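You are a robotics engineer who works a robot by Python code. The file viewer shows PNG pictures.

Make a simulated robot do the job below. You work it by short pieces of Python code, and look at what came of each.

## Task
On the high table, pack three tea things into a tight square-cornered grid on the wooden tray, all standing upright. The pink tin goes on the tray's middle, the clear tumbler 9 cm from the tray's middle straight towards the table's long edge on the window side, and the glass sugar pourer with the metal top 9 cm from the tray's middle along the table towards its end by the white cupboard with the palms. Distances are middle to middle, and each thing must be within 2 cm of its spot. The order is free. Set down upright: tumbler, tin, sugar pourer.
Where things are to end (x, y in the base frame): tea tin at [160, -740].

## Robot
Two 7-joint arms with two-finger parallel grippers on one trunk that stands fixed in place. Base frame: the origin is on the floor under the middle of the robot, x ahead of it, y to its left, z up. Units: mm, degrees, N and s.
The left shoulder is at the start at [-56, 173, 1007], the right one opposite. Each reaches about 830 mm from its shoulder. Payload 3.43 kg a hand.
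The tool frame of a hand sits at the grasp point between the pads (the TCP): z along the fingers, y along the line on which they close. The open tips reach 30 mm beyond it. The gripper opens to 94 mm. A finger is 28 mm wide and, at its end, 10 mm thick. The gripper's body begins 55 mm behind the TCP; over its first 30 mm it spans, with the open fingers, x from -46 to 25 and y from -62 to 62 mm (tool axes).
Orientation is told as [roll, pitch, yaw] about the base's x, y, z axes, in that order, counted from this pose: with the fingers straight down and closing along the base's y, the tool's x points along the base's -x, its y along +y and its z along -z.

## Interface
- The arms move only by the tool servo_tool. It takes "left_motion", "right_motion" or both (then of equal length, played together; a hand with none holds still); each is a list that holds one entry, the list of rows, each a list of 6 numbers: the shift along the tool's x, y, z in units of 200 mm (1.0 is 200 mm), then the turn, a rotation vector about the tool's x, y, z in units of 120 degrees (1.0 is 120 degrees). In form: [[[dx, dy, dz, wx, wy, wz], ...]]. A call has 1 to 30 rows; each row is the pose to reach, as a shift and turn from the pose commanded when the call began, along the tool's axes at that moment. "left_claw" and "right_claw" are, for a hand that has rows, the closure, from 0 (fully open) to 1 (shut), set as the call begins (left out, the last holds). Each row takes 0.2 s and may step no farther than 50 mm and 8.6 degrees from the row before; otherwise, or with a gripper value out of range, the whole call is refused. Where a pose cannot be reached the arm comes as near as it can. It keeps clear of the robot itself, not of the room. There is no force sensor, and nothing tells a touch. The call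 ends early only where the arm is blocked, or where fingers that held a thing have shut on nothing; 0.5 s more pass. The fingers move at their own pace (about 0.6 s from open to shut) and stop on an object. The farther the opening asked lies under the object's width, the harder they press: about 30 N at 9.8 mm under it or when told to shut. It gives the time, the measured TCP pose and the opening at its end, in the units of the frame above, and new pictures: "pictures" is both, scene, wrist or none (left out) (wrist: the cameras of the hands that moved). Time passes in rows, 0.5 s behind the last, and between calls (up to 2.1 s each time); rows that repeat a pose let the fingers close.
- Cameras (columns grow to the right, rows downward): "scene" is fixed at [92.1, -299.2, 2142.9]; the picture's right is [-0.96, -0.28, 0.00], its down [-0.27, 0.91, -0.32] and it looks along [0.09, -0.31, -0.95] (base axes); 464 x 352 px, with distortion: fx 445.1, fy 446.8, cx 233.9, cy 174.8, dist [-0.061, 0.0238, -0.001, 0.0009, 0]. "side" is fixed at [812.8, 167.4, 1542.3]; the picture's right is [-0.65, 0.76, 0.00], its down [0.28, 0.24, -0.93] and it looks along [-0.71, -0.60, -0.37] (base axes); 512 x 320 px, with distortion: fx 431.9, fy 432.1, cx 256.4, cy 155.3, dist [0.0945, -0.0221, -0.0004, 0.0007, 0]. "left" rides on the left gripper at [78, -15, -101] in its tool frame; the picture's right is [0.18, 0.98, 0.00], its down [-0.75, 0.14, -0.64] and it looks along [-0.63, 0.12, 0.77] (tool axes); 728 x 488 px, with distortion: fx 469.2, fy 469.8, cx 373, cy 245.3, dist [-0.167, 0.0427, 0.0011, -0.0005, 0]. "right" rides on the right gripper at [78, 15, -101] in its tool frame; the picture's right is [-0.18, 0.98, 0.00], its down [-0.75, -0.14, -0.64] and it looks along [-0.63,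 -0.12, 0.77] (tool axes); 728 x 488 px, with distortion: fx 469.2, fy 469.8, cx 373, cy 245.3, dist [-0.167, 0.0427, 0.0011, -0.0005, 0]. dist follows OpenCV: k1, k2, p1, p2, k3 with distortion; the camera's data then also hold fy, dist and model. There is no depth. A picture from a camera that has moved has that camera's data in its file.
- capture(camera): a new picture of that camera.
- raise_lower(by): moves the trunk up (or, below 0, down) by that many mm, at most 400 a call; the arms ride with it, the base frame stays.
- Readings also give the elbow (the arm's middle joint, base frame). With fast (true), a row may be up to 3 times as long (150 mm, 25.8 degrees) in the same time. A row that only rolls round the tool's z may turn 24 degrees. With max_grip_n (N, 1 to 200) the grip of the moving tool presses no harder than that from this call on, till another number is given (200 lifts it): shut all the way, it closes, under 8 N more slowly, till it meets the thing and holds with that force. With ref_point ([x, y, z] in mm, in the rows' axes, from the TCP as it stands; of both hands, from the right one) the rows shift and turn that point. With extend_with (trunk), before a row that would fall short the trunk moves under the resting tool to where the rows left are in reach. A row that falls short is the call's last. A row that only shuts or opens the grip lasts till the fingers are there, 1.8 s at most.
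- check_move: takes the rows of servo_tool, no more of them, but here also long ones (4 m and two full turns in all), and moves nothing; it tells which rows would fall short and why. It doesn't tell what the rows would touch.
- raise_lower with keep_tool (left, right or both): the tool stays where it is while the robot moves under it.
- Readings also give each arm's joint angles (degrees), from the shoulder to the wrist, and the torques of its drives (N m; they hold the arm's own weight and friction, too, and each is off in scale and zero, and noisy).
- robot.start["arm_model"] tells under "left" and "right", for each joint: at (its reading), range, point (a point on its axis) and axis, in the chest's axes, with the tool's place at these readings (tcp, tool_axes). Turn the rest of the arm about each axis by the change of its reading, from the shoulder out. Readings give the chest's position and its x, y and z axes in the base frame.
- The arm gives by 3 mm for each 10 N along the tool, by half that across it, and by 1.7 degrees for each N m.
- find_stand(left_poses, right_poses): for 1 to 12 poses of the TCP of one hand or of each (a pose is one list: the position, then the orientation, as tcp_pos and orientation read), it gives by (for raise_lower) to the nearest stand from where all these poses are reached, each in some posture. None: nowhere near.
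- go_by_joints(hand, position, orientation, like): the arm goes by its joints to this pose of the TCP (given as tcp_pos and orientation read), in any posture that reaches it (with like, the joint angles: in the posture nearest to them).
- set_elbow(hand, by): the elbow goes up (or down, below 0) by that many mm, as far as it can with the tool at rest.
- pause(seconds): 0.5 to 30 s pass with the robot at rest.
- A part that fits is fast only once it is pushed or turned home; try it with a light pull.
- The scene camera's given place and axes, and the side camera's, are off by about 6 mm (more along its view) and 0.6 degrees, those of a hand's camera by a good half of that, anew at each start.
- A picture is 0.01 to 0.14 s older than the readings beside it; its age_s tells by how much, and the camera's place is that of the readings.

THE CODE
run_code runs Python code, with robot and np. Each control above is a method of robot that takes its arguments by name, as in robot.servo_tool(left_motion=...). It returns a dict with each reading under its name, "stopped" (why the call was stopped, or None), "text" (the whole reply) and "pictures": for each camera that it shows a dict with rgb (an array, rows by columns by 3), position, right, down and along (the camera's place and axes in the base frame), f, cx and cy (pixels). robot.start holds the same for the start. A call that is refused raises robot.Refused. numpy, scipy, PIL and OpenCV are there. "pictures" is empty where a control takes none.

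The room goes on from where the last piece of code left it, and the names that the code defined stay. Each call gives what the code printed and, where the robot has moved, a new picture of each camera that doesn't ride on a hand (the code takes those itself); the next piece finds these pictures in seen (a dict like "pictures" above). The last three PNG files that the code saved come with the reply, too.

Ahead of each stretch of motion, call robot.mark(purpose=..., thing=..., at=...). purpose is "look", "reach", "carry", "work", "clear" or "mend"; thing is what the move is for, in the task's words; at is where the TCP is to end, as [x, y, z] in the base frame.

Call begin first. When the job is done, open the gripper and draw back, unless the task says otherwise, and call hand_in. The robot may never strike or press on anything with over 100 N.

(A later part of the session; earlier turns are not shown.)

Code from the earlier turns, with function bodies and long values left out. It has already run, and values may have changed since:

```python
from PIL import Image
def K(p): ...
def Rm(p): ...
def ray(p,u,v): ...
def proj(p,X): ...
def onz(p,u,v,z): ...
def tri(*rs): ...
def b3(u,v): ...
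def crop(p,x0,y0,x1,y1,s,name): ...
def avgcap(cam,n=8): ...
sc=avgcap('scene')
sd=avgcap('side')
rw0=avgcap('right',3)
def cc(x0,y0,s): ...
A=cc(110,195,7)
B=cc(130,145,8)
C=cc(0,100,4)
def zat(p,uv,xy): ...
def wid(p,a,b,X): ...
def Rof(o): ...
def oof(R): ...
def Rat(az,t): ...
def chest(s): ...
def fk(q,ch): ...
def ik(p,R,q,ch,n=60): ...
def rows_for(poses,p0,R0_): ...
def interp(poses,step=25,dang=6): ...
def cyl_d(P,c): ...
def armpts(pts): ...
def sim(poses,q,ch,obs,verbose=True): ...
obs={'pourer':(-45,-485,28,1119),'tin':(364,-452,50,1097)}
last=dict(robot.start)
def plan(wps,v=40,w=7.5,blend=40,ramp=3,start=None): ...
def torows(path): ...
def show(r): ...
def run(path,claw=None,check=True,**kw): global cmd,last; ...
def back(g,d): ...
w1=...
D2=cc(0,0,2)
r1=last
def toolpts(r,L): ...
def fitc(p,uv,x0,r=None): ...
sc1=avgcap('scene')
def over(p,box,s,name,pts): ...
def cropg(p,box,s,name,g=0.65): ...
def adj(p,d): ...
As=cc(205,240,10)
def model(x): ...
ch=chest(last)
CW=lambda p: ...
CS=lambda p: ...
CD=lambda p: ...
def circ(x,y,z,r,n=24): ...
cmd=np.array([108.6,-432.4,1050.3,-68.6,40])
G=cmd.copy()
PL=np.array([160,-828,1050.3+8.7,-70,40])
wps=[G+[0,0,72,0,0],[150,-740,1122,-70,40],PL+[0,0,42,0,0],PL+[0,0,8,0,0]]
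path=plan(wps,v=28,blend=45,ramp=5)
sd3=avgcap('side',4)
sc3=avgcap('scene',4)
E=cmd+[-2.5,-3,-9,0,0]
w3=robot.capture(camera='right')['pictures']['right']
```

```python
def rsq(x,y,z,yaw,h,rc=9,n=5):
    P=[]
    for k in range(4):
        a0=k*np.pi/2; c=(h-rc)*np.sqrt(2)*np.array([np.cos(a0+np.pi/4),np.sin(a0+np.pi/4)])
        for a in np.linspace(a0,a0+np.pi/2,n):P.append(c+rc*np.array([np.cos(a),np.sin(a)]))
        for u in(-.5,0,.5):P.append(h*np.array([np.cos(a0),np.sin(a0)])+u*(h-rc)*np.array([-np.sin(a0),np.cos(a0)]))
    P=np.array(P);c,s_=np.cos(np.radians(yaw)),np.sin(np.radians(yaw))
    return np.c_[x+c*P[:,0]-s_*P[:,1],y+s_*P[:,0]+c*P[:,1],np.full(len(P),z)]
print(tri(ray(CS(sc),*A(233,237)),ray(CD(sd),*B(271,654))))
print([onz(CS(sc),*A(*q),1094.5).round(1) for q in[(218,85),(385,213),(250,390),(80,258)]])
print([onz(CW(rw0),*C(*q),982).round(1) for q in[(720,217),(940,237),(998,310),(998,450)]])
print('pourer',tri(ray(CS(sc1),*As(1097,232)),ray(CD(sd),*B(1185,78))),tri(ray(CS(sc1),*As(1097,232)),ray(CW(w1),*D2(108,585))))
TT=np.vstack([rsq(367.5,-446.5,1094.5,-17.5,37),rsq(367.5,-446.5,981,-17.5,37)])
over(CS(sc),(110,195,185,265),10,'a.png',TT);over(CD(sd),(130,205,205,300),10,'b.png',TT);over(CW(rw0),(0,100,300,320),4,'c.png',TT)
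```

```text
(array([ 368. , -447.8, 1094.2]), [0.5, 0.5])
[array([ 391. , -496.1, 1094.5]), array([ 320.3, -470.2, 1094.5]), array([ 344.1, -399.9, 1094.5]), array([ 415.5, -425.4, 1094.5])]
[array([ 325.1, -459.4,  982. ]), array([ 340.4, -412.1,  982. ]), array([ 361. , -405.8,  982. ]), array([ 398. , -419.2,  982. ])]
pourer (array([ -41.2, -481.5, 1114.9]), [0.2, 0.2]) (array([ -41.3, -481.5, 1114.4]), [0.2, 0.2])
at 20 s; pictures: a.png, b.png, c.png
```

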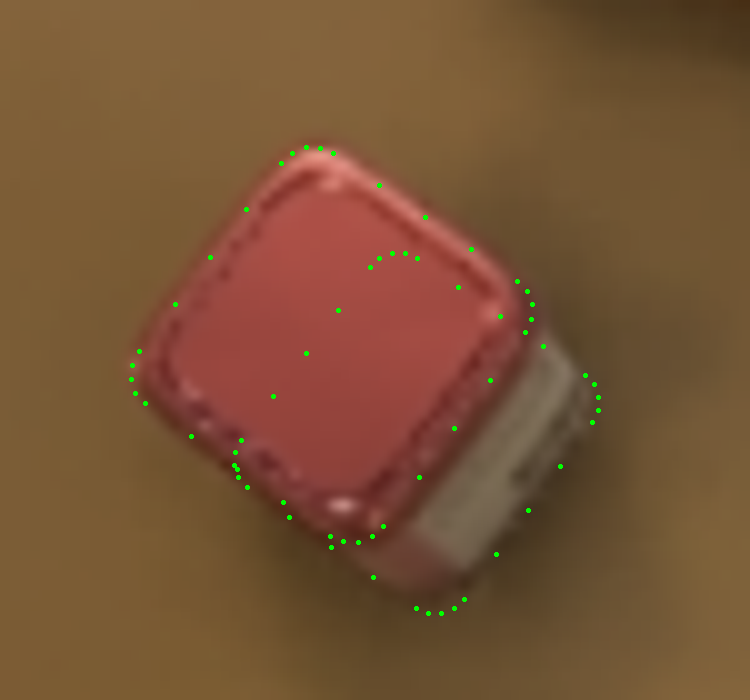

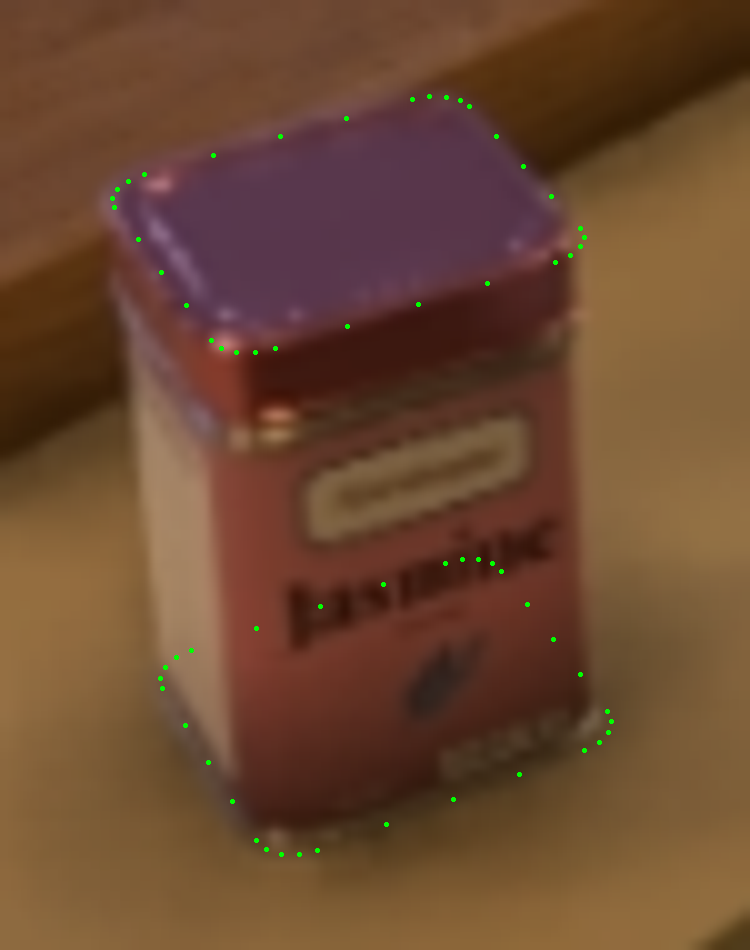

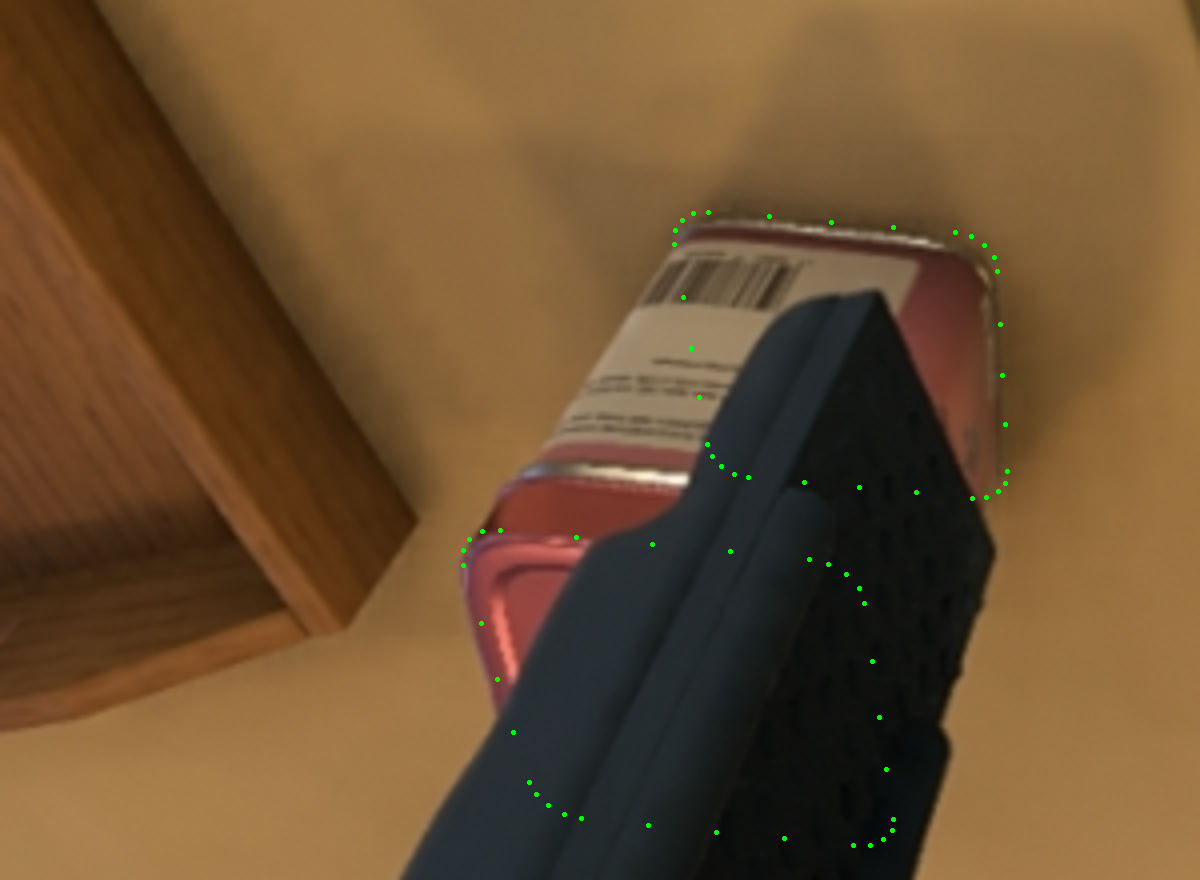

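```python
cmd=np.array([157.5,-828.8,1058,-70,40])
U=back(cmd,90)+[0,0,8,0,0]
robot.mark(purpose='clear',thing='clear tumbler',at=U[:3].tolist())
r=run([cmd.copy()]+list(plan([U],v=30)),claw=0)
GT=np.array([368.5,-446,1069,-109,30])
if r and not r['stopped'] and r['right_gripper_width']>92:
    w4=robot.capture(camera='right')['pictures']['right']; cropg(w4,(0,0,728,488),2,'a.png')
    robot.mark(purpose='reach',thing='pink tea tin',at=GT[:3].tolist())
    path=plan([[200,-680,1170,-80,37],[371,-438,1180,-109,30],GT],v=38,blend=40,ramp=4);print(len(path))
    r=run(path)
    w5=robot.capture(camera='right')['pictures']['right']; cropg(w5,(0,0,728,488),2,'b.png')
    sc4=avgcap('scene',4);over(CS(sc4),(100,78,360,270),5,'c.png',circ(160,-829,1082,40))
```

```text
t 22.2 stopped None | tcp [137.5, -775.8, 1133.6] [0.0, -40.3, -69.9] w 94.2 
 q [48.4, 11.9, -33.0, 59.3, 18.8, 49.7, -12.2] elbow [29.0, -357.3, 1259.2] 
 tq [0.16, -15.06, -1.26, -7.48, 0.12, -0.63, 0.03] chest [-84.5, -0.1, 1010.9] cmd [ 137.7 -774.4 1134.9  -70.    40. ]
17
t 26.1 stopped None | tcp [368.5, -443.8, 1067.8] [0.1, -30.0, -108.8] w 94.2 
 q [-1.3, 17.3, -13.2, 71.3, -44.1, 85.0, 101.5] elbow [113.1, -278.0, 1265.0] 
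 tq [-3.32, -12.92, 1.71, -6.03, -0.44, 0.08, -0.01] chest [-84.5, -0.2, 1010.9] cmd [ 368.5 -446.  1069.  -109.    30. ]
at 26 s; pictures: scene, side, a.png, b.png, c.png
```

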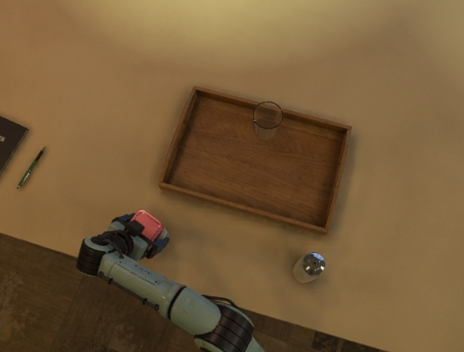

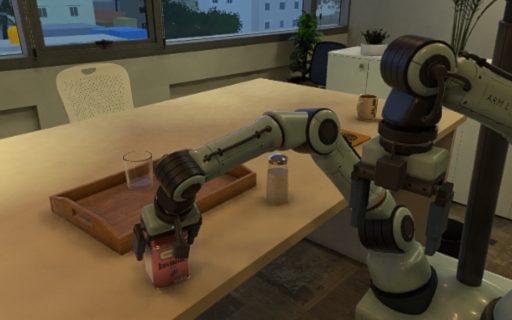

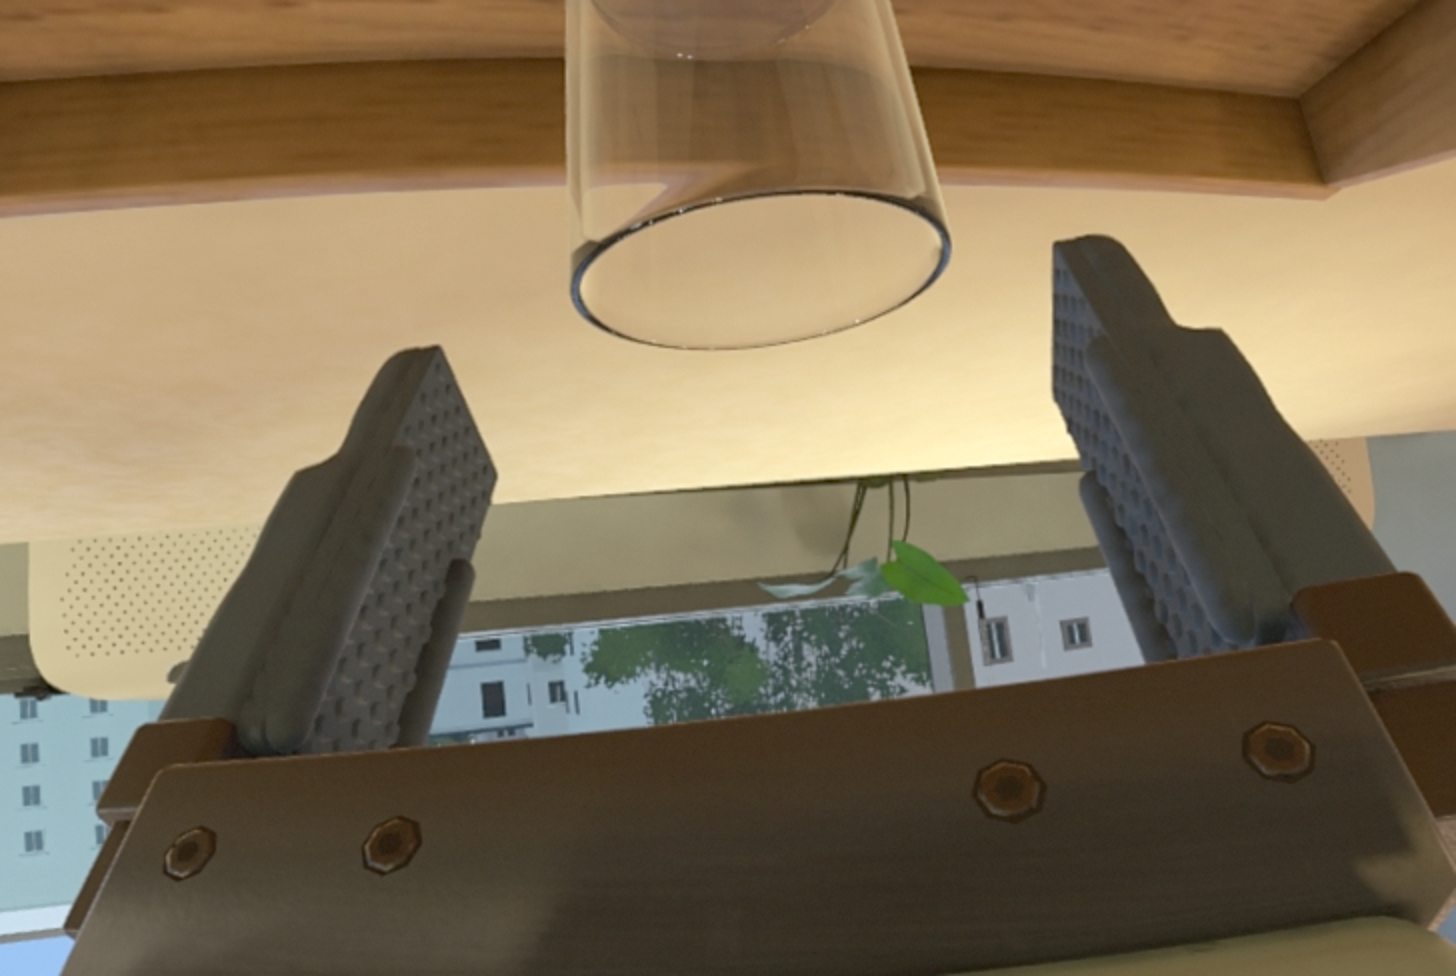

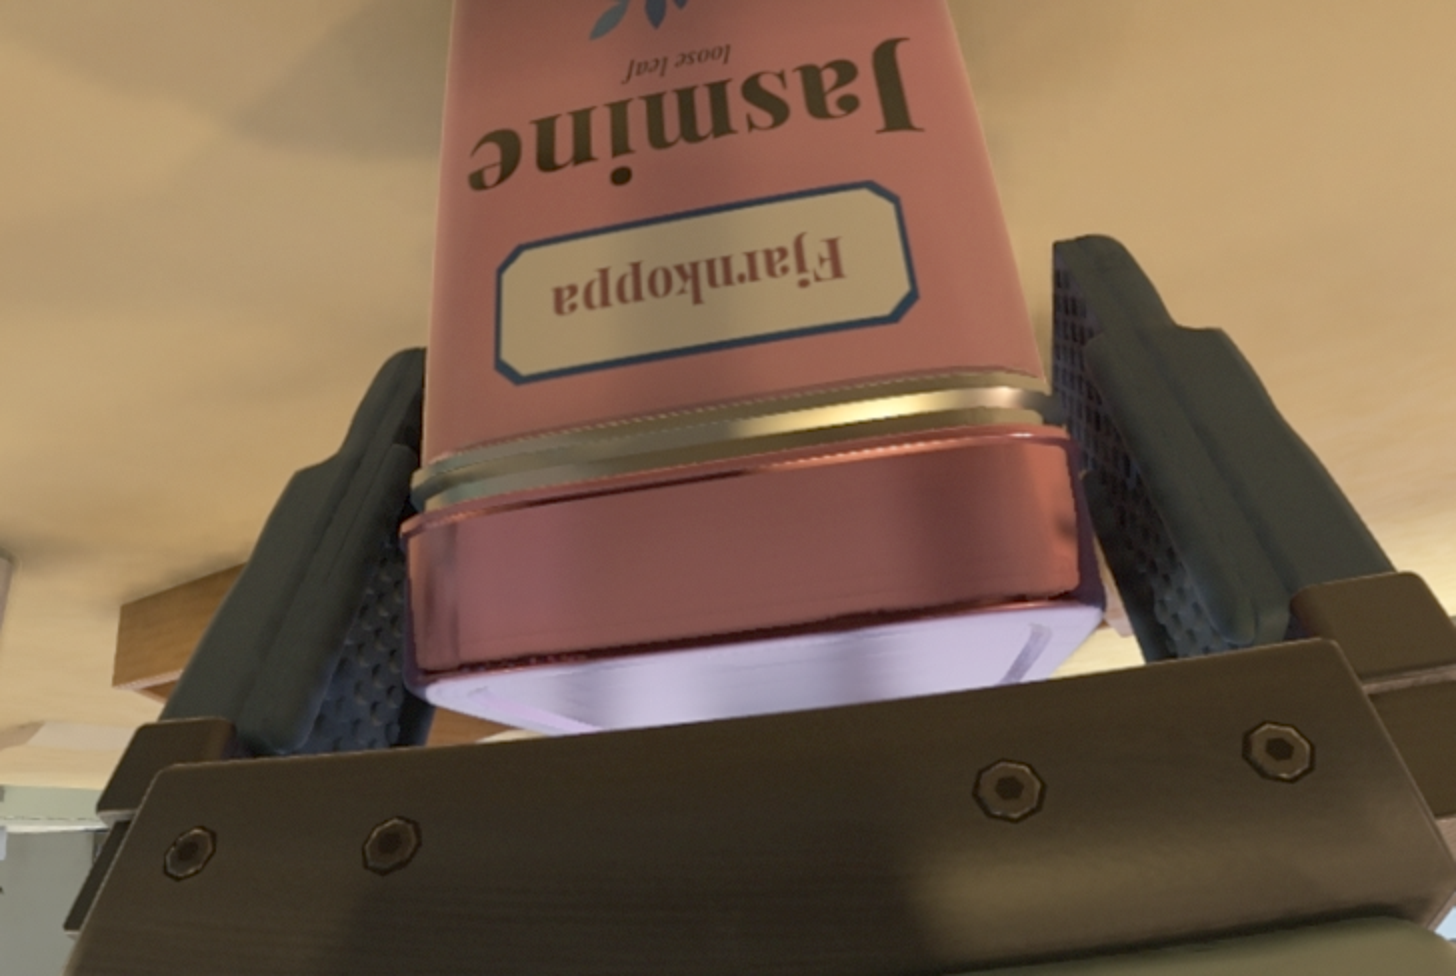

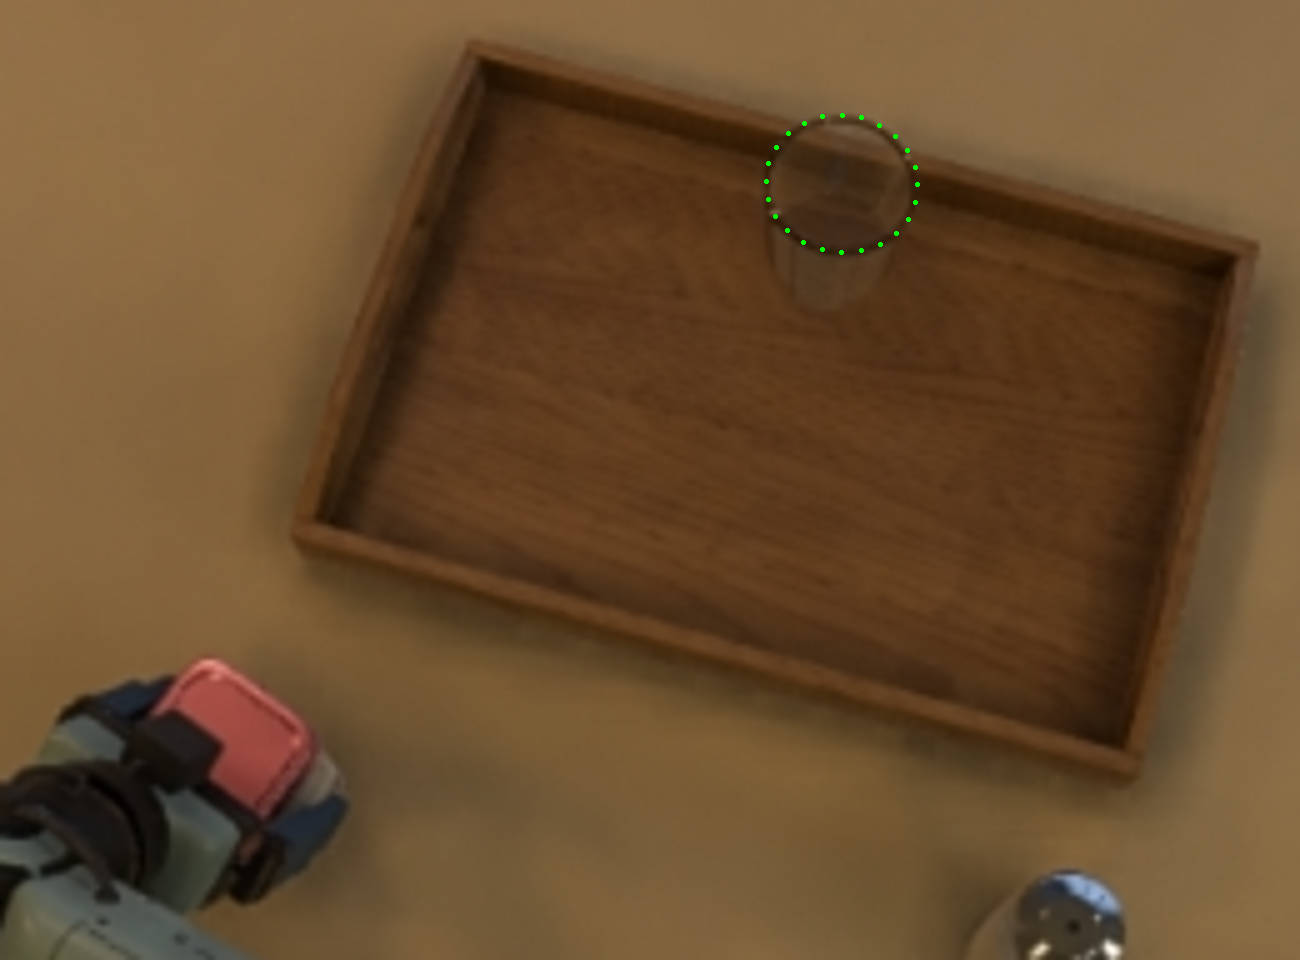

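```python
r=run([GT],claw=1,check=False); rg=r
w5=robot.capture(camera='right')['pictures']['right']
PT=np.array([160,-735,1069+8.3,-90,30])
if 68<r['right_gripper_width']<80:
    robot.mark(purpose='carry',thing='pink tea tin',at=PT[:3].tolist())
    r=run([GT+[0,0,z,0,0] for z in (3,10)],check=False)
w6=robot.capture(camera='right')['pictures']['right']
Image.fromarray(np.hstack([w5['rgb'],w6['rgb']])).save('a.png')
TT=np.vstack([rsq(368,-447.5,1094.3,-19,37)])
over(CW(w5),(0,0,728,488),2,'b.png',TT)
cropg(avgcap('side',4),(120,195,215,300),8,'c.png')
```

```text
t 27.0 stopped None | tcp [368.3, -444.3, 1067.9] [0.0, -30.1, -108.8] w 84.9 
 q [-1.2, 17.3, -13.2, 71.2, -44.0, 85.0, 101.4] elbow [113.1, -278.0, 1265.0] 
 tq [-3.65, -12.42, 1.74, -6.15, -0.46, 0.17, 0.04] chest [-84.5, -0.2, 1010.9] cmd [ 368.5 -446.  1069.  -109.    30. ]
at 27 s; pictures: scene, side, a.png, b.png, c.png
```

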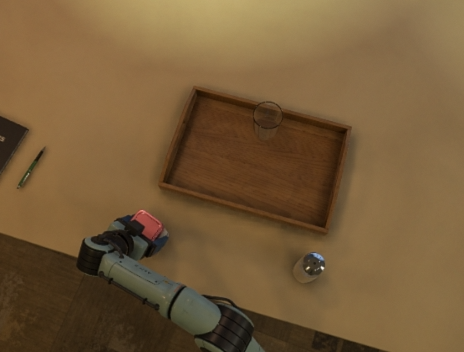

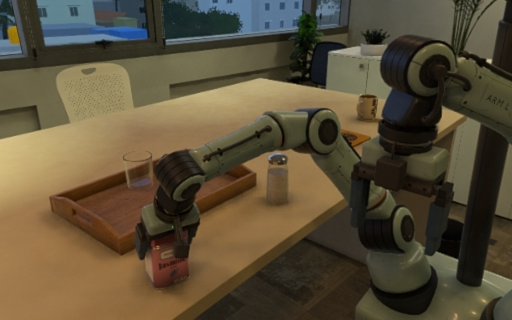

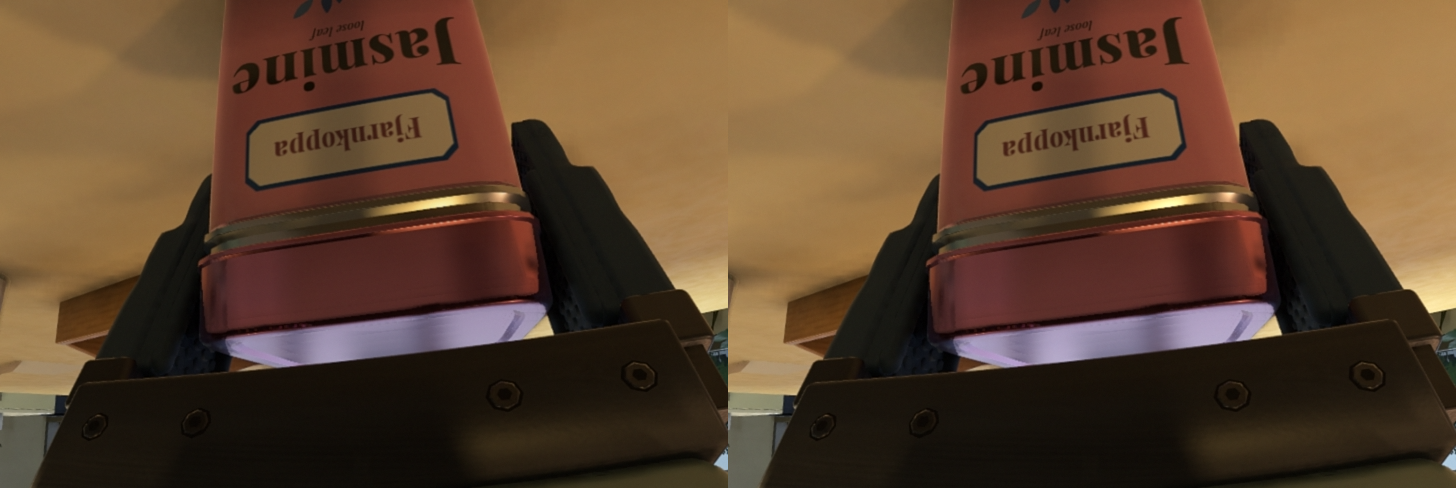

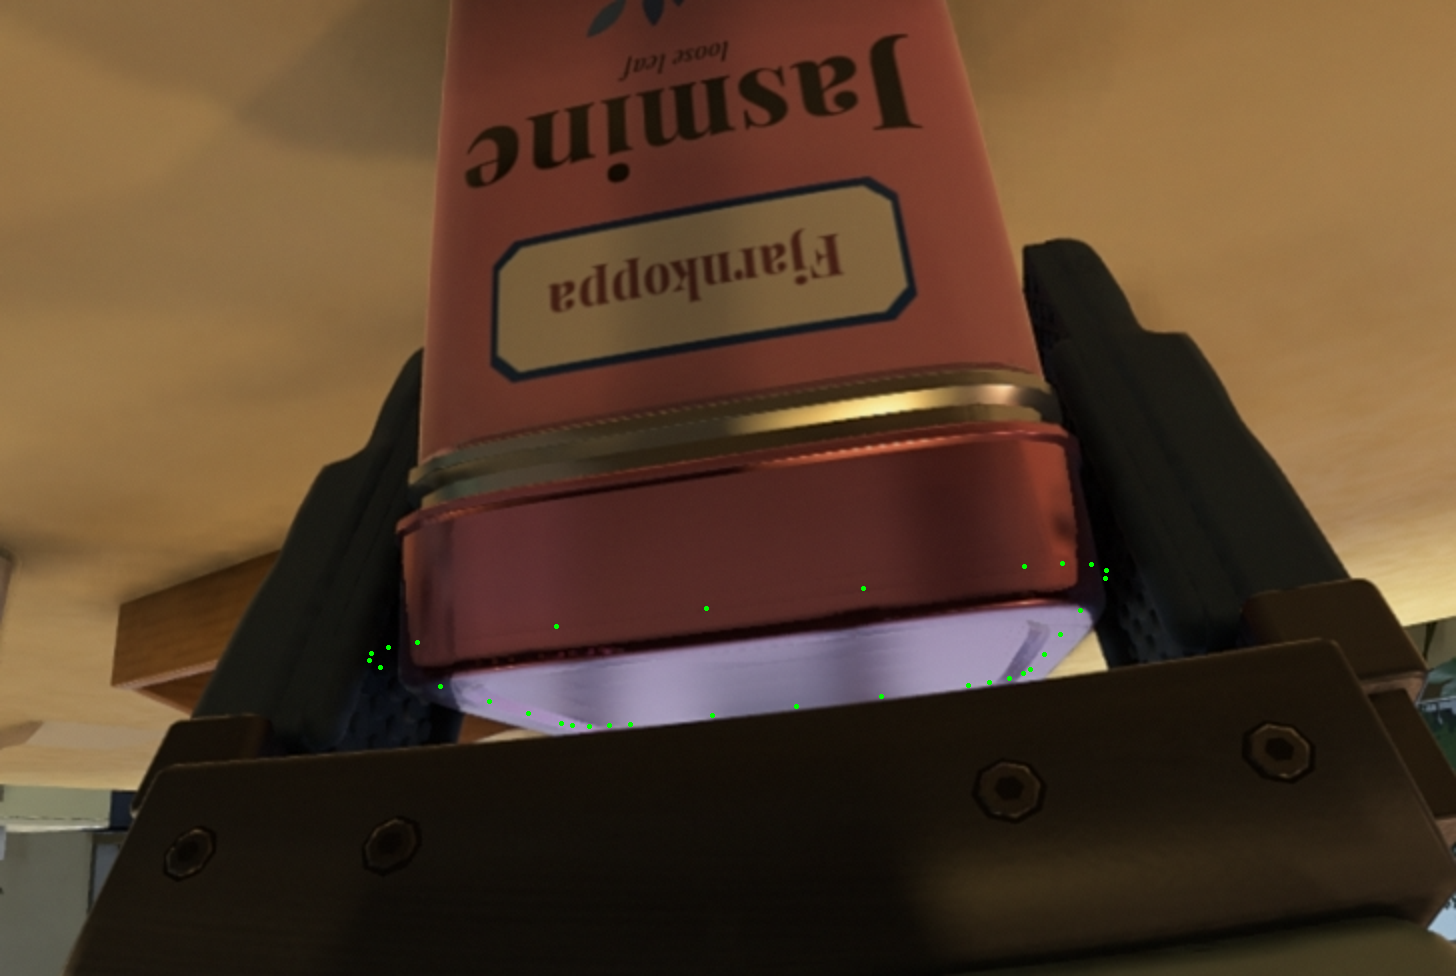

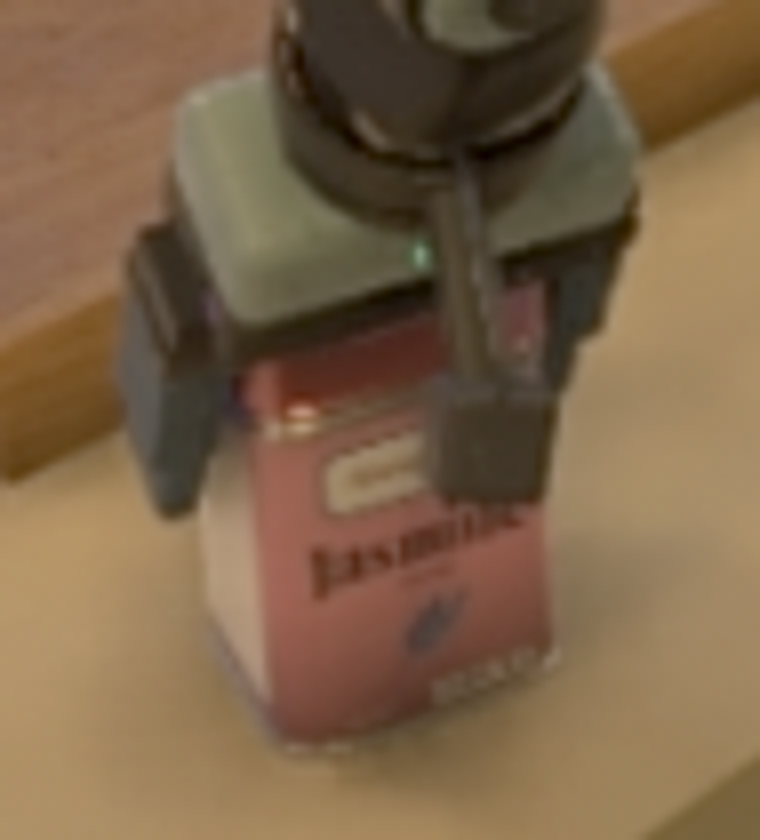

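```python
def toolcam(p,r):
    q=dict(CW(p));R=Rof(r['right_orientation']);t=np.array(r['right_tcp_pos'])
    q['position']=R.T@(q['position']-t)
    for k in('right','down','along'):q[k]=R.T@q[k]
    return q
tc=toolcam(w1,r1);print(tc['position'])
M=np.array([1,-1,1])
for n,(a,b) in {'tip near':((440,346),(1054,243)),'tip far':((497,475),(1053,398)),'rail near start':((413,452),(1087,345)),'rail far start':((472,568),(1080,480)),'rail near end':((300,745),(1228,635)),'block':((228,722),(1293,595)),'outer step':((297,472),(1222,331)),'block outer':((135,727),(1418,574))}.items():
    o,d=ray(tc,*D2(*a));print(n,tri((o*M,d*M),ray(tc,*D2(*b))))
w5=avgcap('right',6)
cropg(w5,(470,100,728,360),5,'a.png',.45);cropg(w5,(60,150,300,400),5,'b.png',.45);cropg(avgcap('scene'),(95,190,185,270),12,'c.png')
```

```text
[ 78.46779004  13.86145151 -96.62818509]
tip near (array([13.6, 47.2, 28.1]), [0.1, 0.1])
tip far (array([-12.8,  47. ,  27.1]), [0.5, 0.5])
rail near start (array([12.3, 44.6,  2.2]), [0.2, 0.2])
rail far start (array([-9.6, 44.4,  1.8]), [0.3, 0.3])
rail near end (array([ 10.6,  44.8, -44. ]), [0.1, 0.1])
block (array([ 16.9,  48.8, -45.6]), [0.0, 0.0])
outer step (array([13.9, 60.6, -0.8]), [0.1, 0.1])
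block outer (array([ 17.2,  60.1, -45.6]), [0.1, 0.1])
at 27 s; pictures: a.png, b.png, c.png
```

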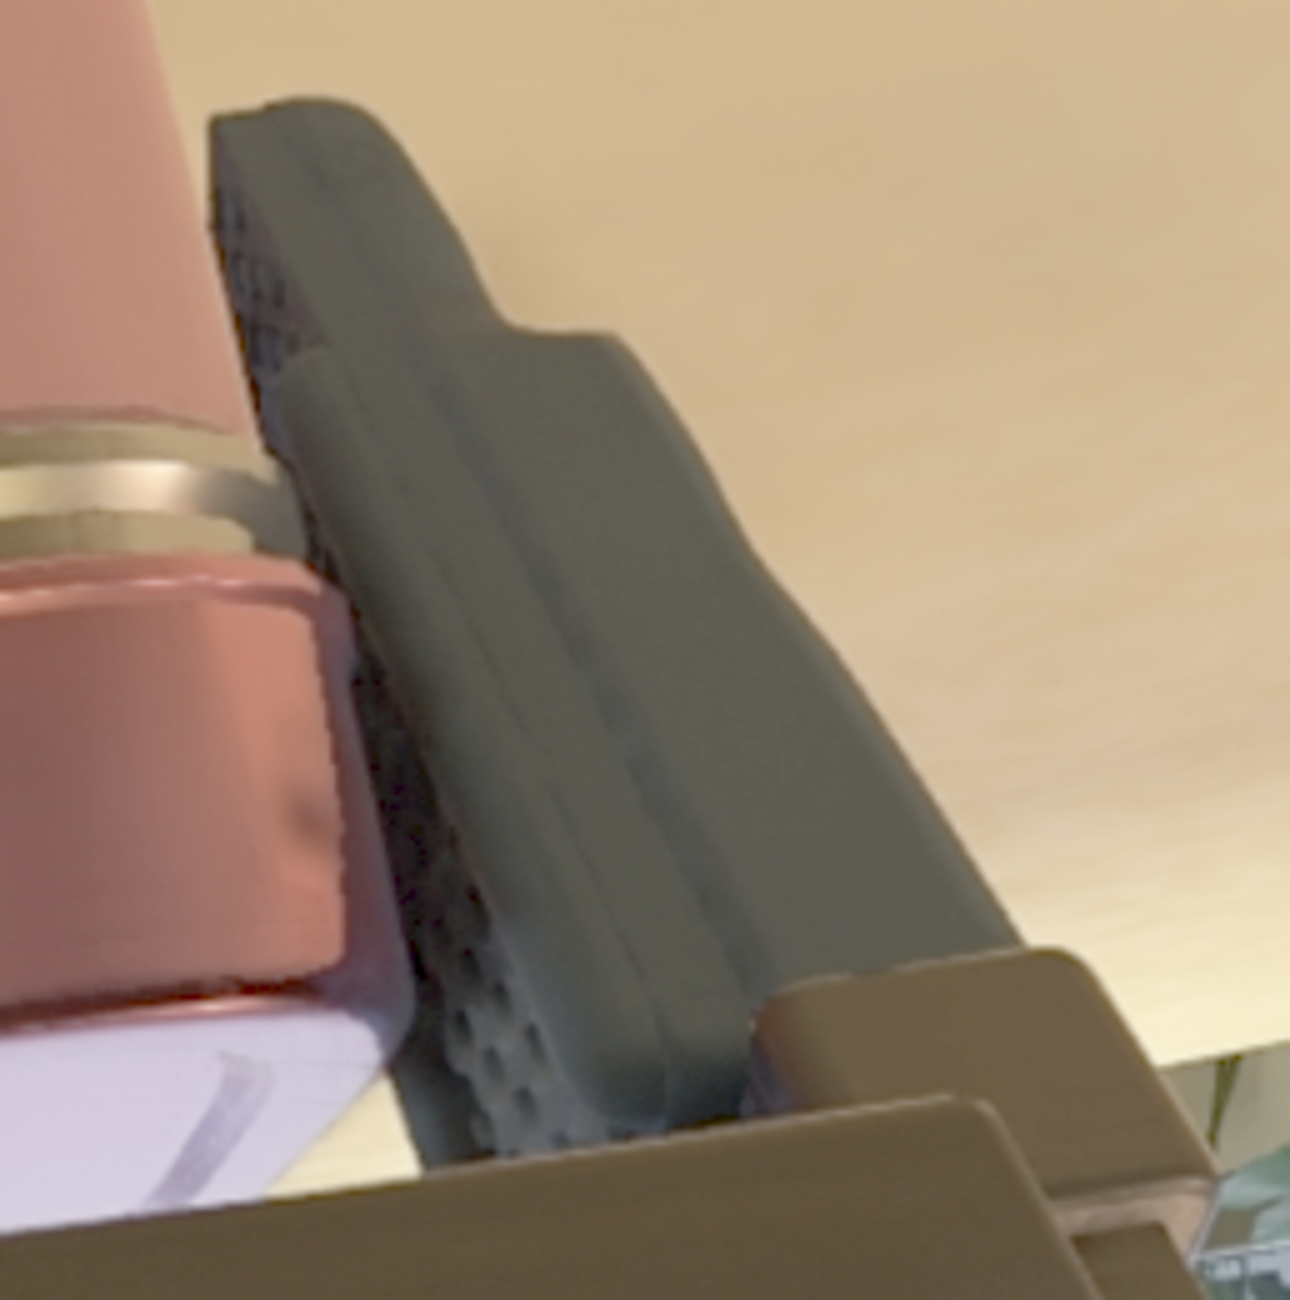

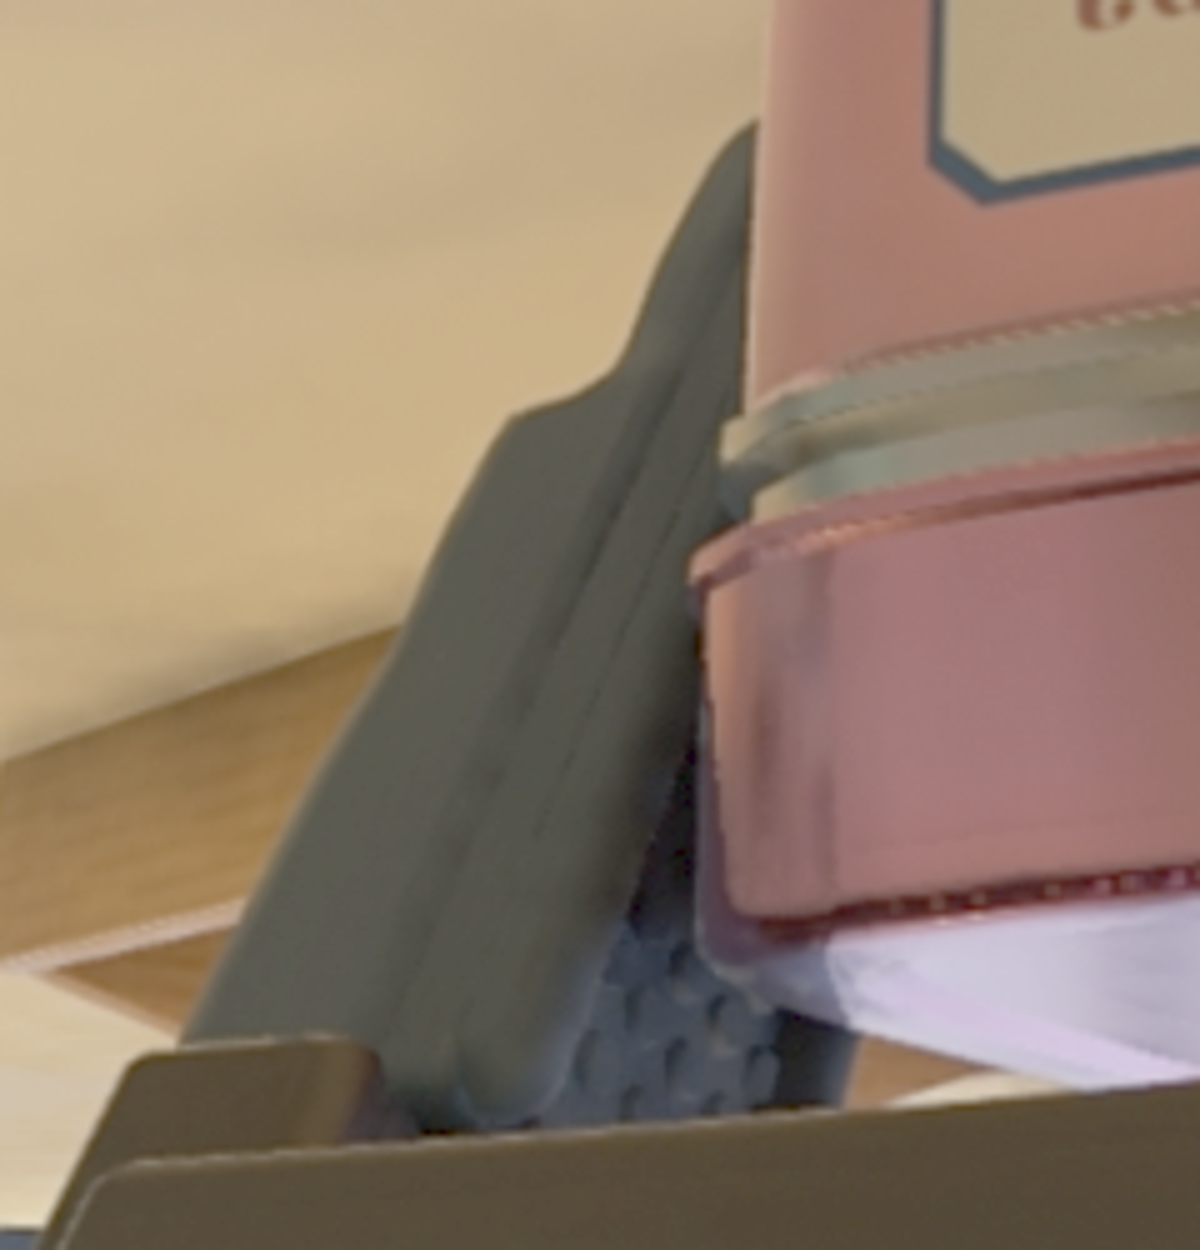

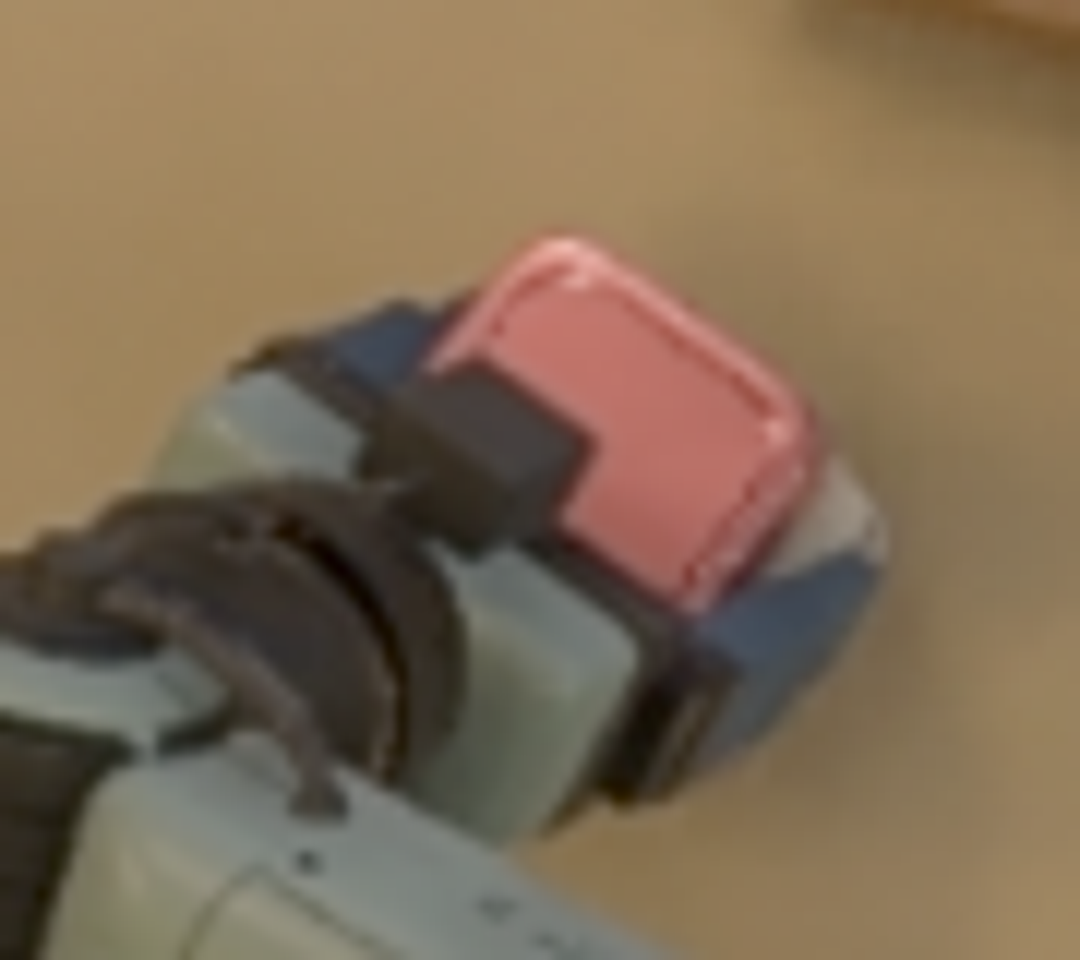

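```python
robot.mark(purpose='carry',thing='pink tea tin',at=PT[:3].tolist())
r=run([GT+[0,0,z,0,0] for z in (2,5,10)],check=False)
w6=robot.capture(camera='right')['pictures']['right']
Image.fromarray(np.hstack([w5['rgb'],w6['rgb']])).save('a.png')
cropg(avgcap('side',4),(120,195,215,300),8,'c.png')
```

```text
t 28.2 stopped None | tcp [369.4, -444.7, 1078.5] [0.2, -30.0, -108.7] w 84.9 
 q [-1.5, 17.2, -13.1, 69.4, -43.9, 86.5, 100.2] elbow [113.1, -278.0, 1265.0] 
 tq [-4.01, -12.79, 1.7, -7.13, -0.72, 0.27, -0.01] chest [-84.4, -0.3, 1010.9] cmd [ 368.5 -446.  1079.  -109.    30. ]
at 28 s; pictures: scene, side, a.png, c.png
```

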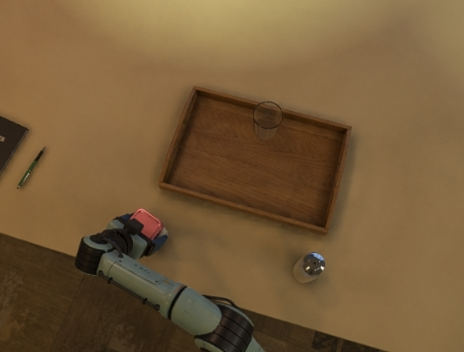

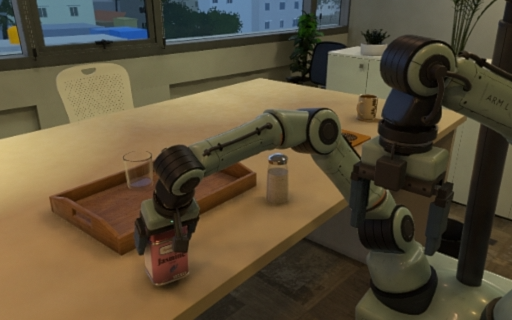

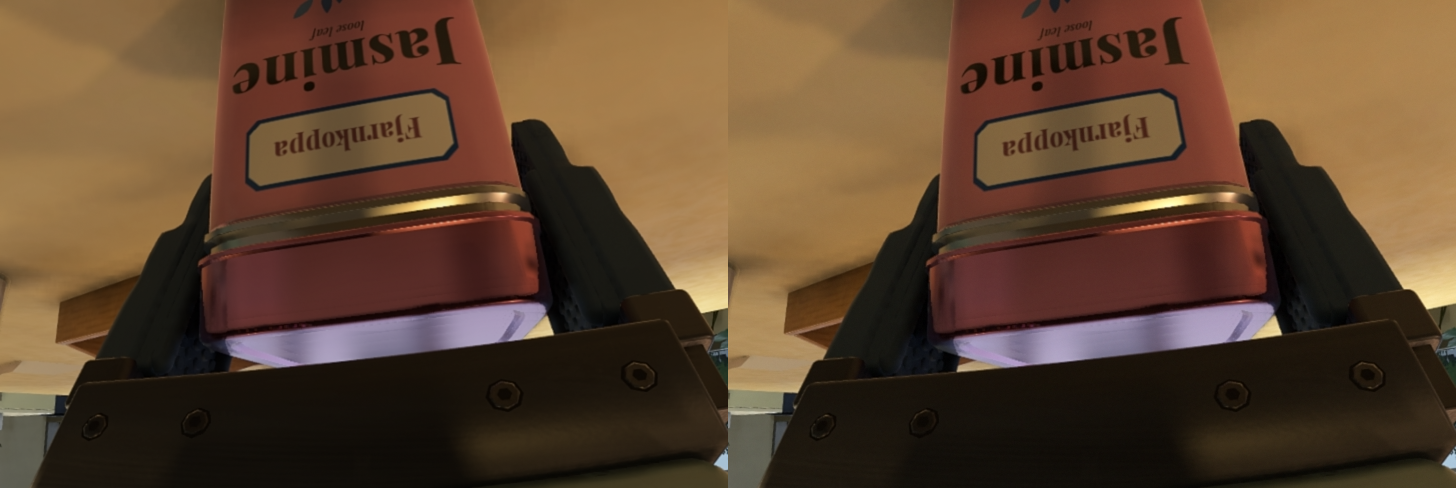

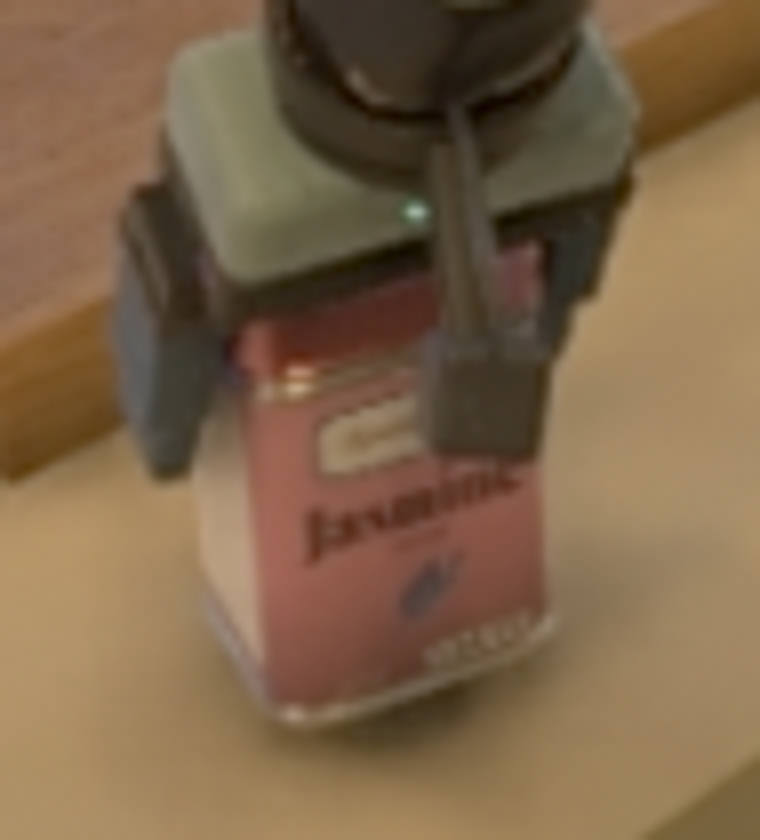

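```python
PT=np.array([159.8,-734.3,1069+7.8,-90,30])
wps=[GT+[0,0,74,0,0],[195,-680,1143,-92,30],PT+[0,4,48,0,0],PT+[0,0,3,0,0]]
path=list(plan(wps,v=28,blend=42,ramp=5))+[PT];print(len(path))
q=sim([(p[:3],Rat(p[3],p[4])) for p in [cmd]+[np.array(w) for w in wps]],last['right_joint angles'],ch,{'pourer':obs['pourer']})
r=run(path)
w6=robot.capture(camera='right')['pictures']['right'];Image.fromarray(np.hstack([w5['rgb'],w6['rgb']])).save('a.png')
TT=np.vstack([rsq(160,-738,1103,0,37),rsq(160,-738,989.5,0,37)])
over(CD(avgcap('side',4)),(100,120,230,225),9,'b.png',TT);over(CS(avgcap('scene',4)),(150,78,360,242),6,'c.png',TT[:32])
```

```text
22
   [ 368. -446. 1143.] [ -3.  18. -13.  56. -44.  97.  93.] 0.0 elbow [ 117. -276. 1262.] {'pourer': 239}
   [ 195. -680. 1143.] [ 29.   7. -27.  61. -19.  67.  38.] 0.0 elbow [  39. -328. 1276.] {'pourer': 201}
   [ 160. -730. 1125.] [ 41.  13. -29.  55.  -5.  64.  24.] 0.0 elbow [  47. -354. 1256.] {'pourer': 179}
   [ 160. -734. 1080.] [ 40.  13. -30.  64.  -6.  56.  26.] 0.0 elbow [  48. -354. 1256.] {'pourer': 180}
t 33.1 stopped None | tcp [161.0, -734.3, 1077.5] [0.2, -30.2, -90.1] w 84.9 
 q [39.9, 13.0, -29.9, 64.0, -5.9, 55.3, 25.8] elbow [46.5, -351.0, 1253.5] 
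 tq [-0.61, -13.97, -0.95, -5.6, -0.14, -0.09, 0.11] chest [-84.4, -0.2, 1011.0] cmd [ 159.8 -734.3 1076.8  -90.    30. ]
at 33 s; pictures: scene, side, a.png, b.png, c.png
```

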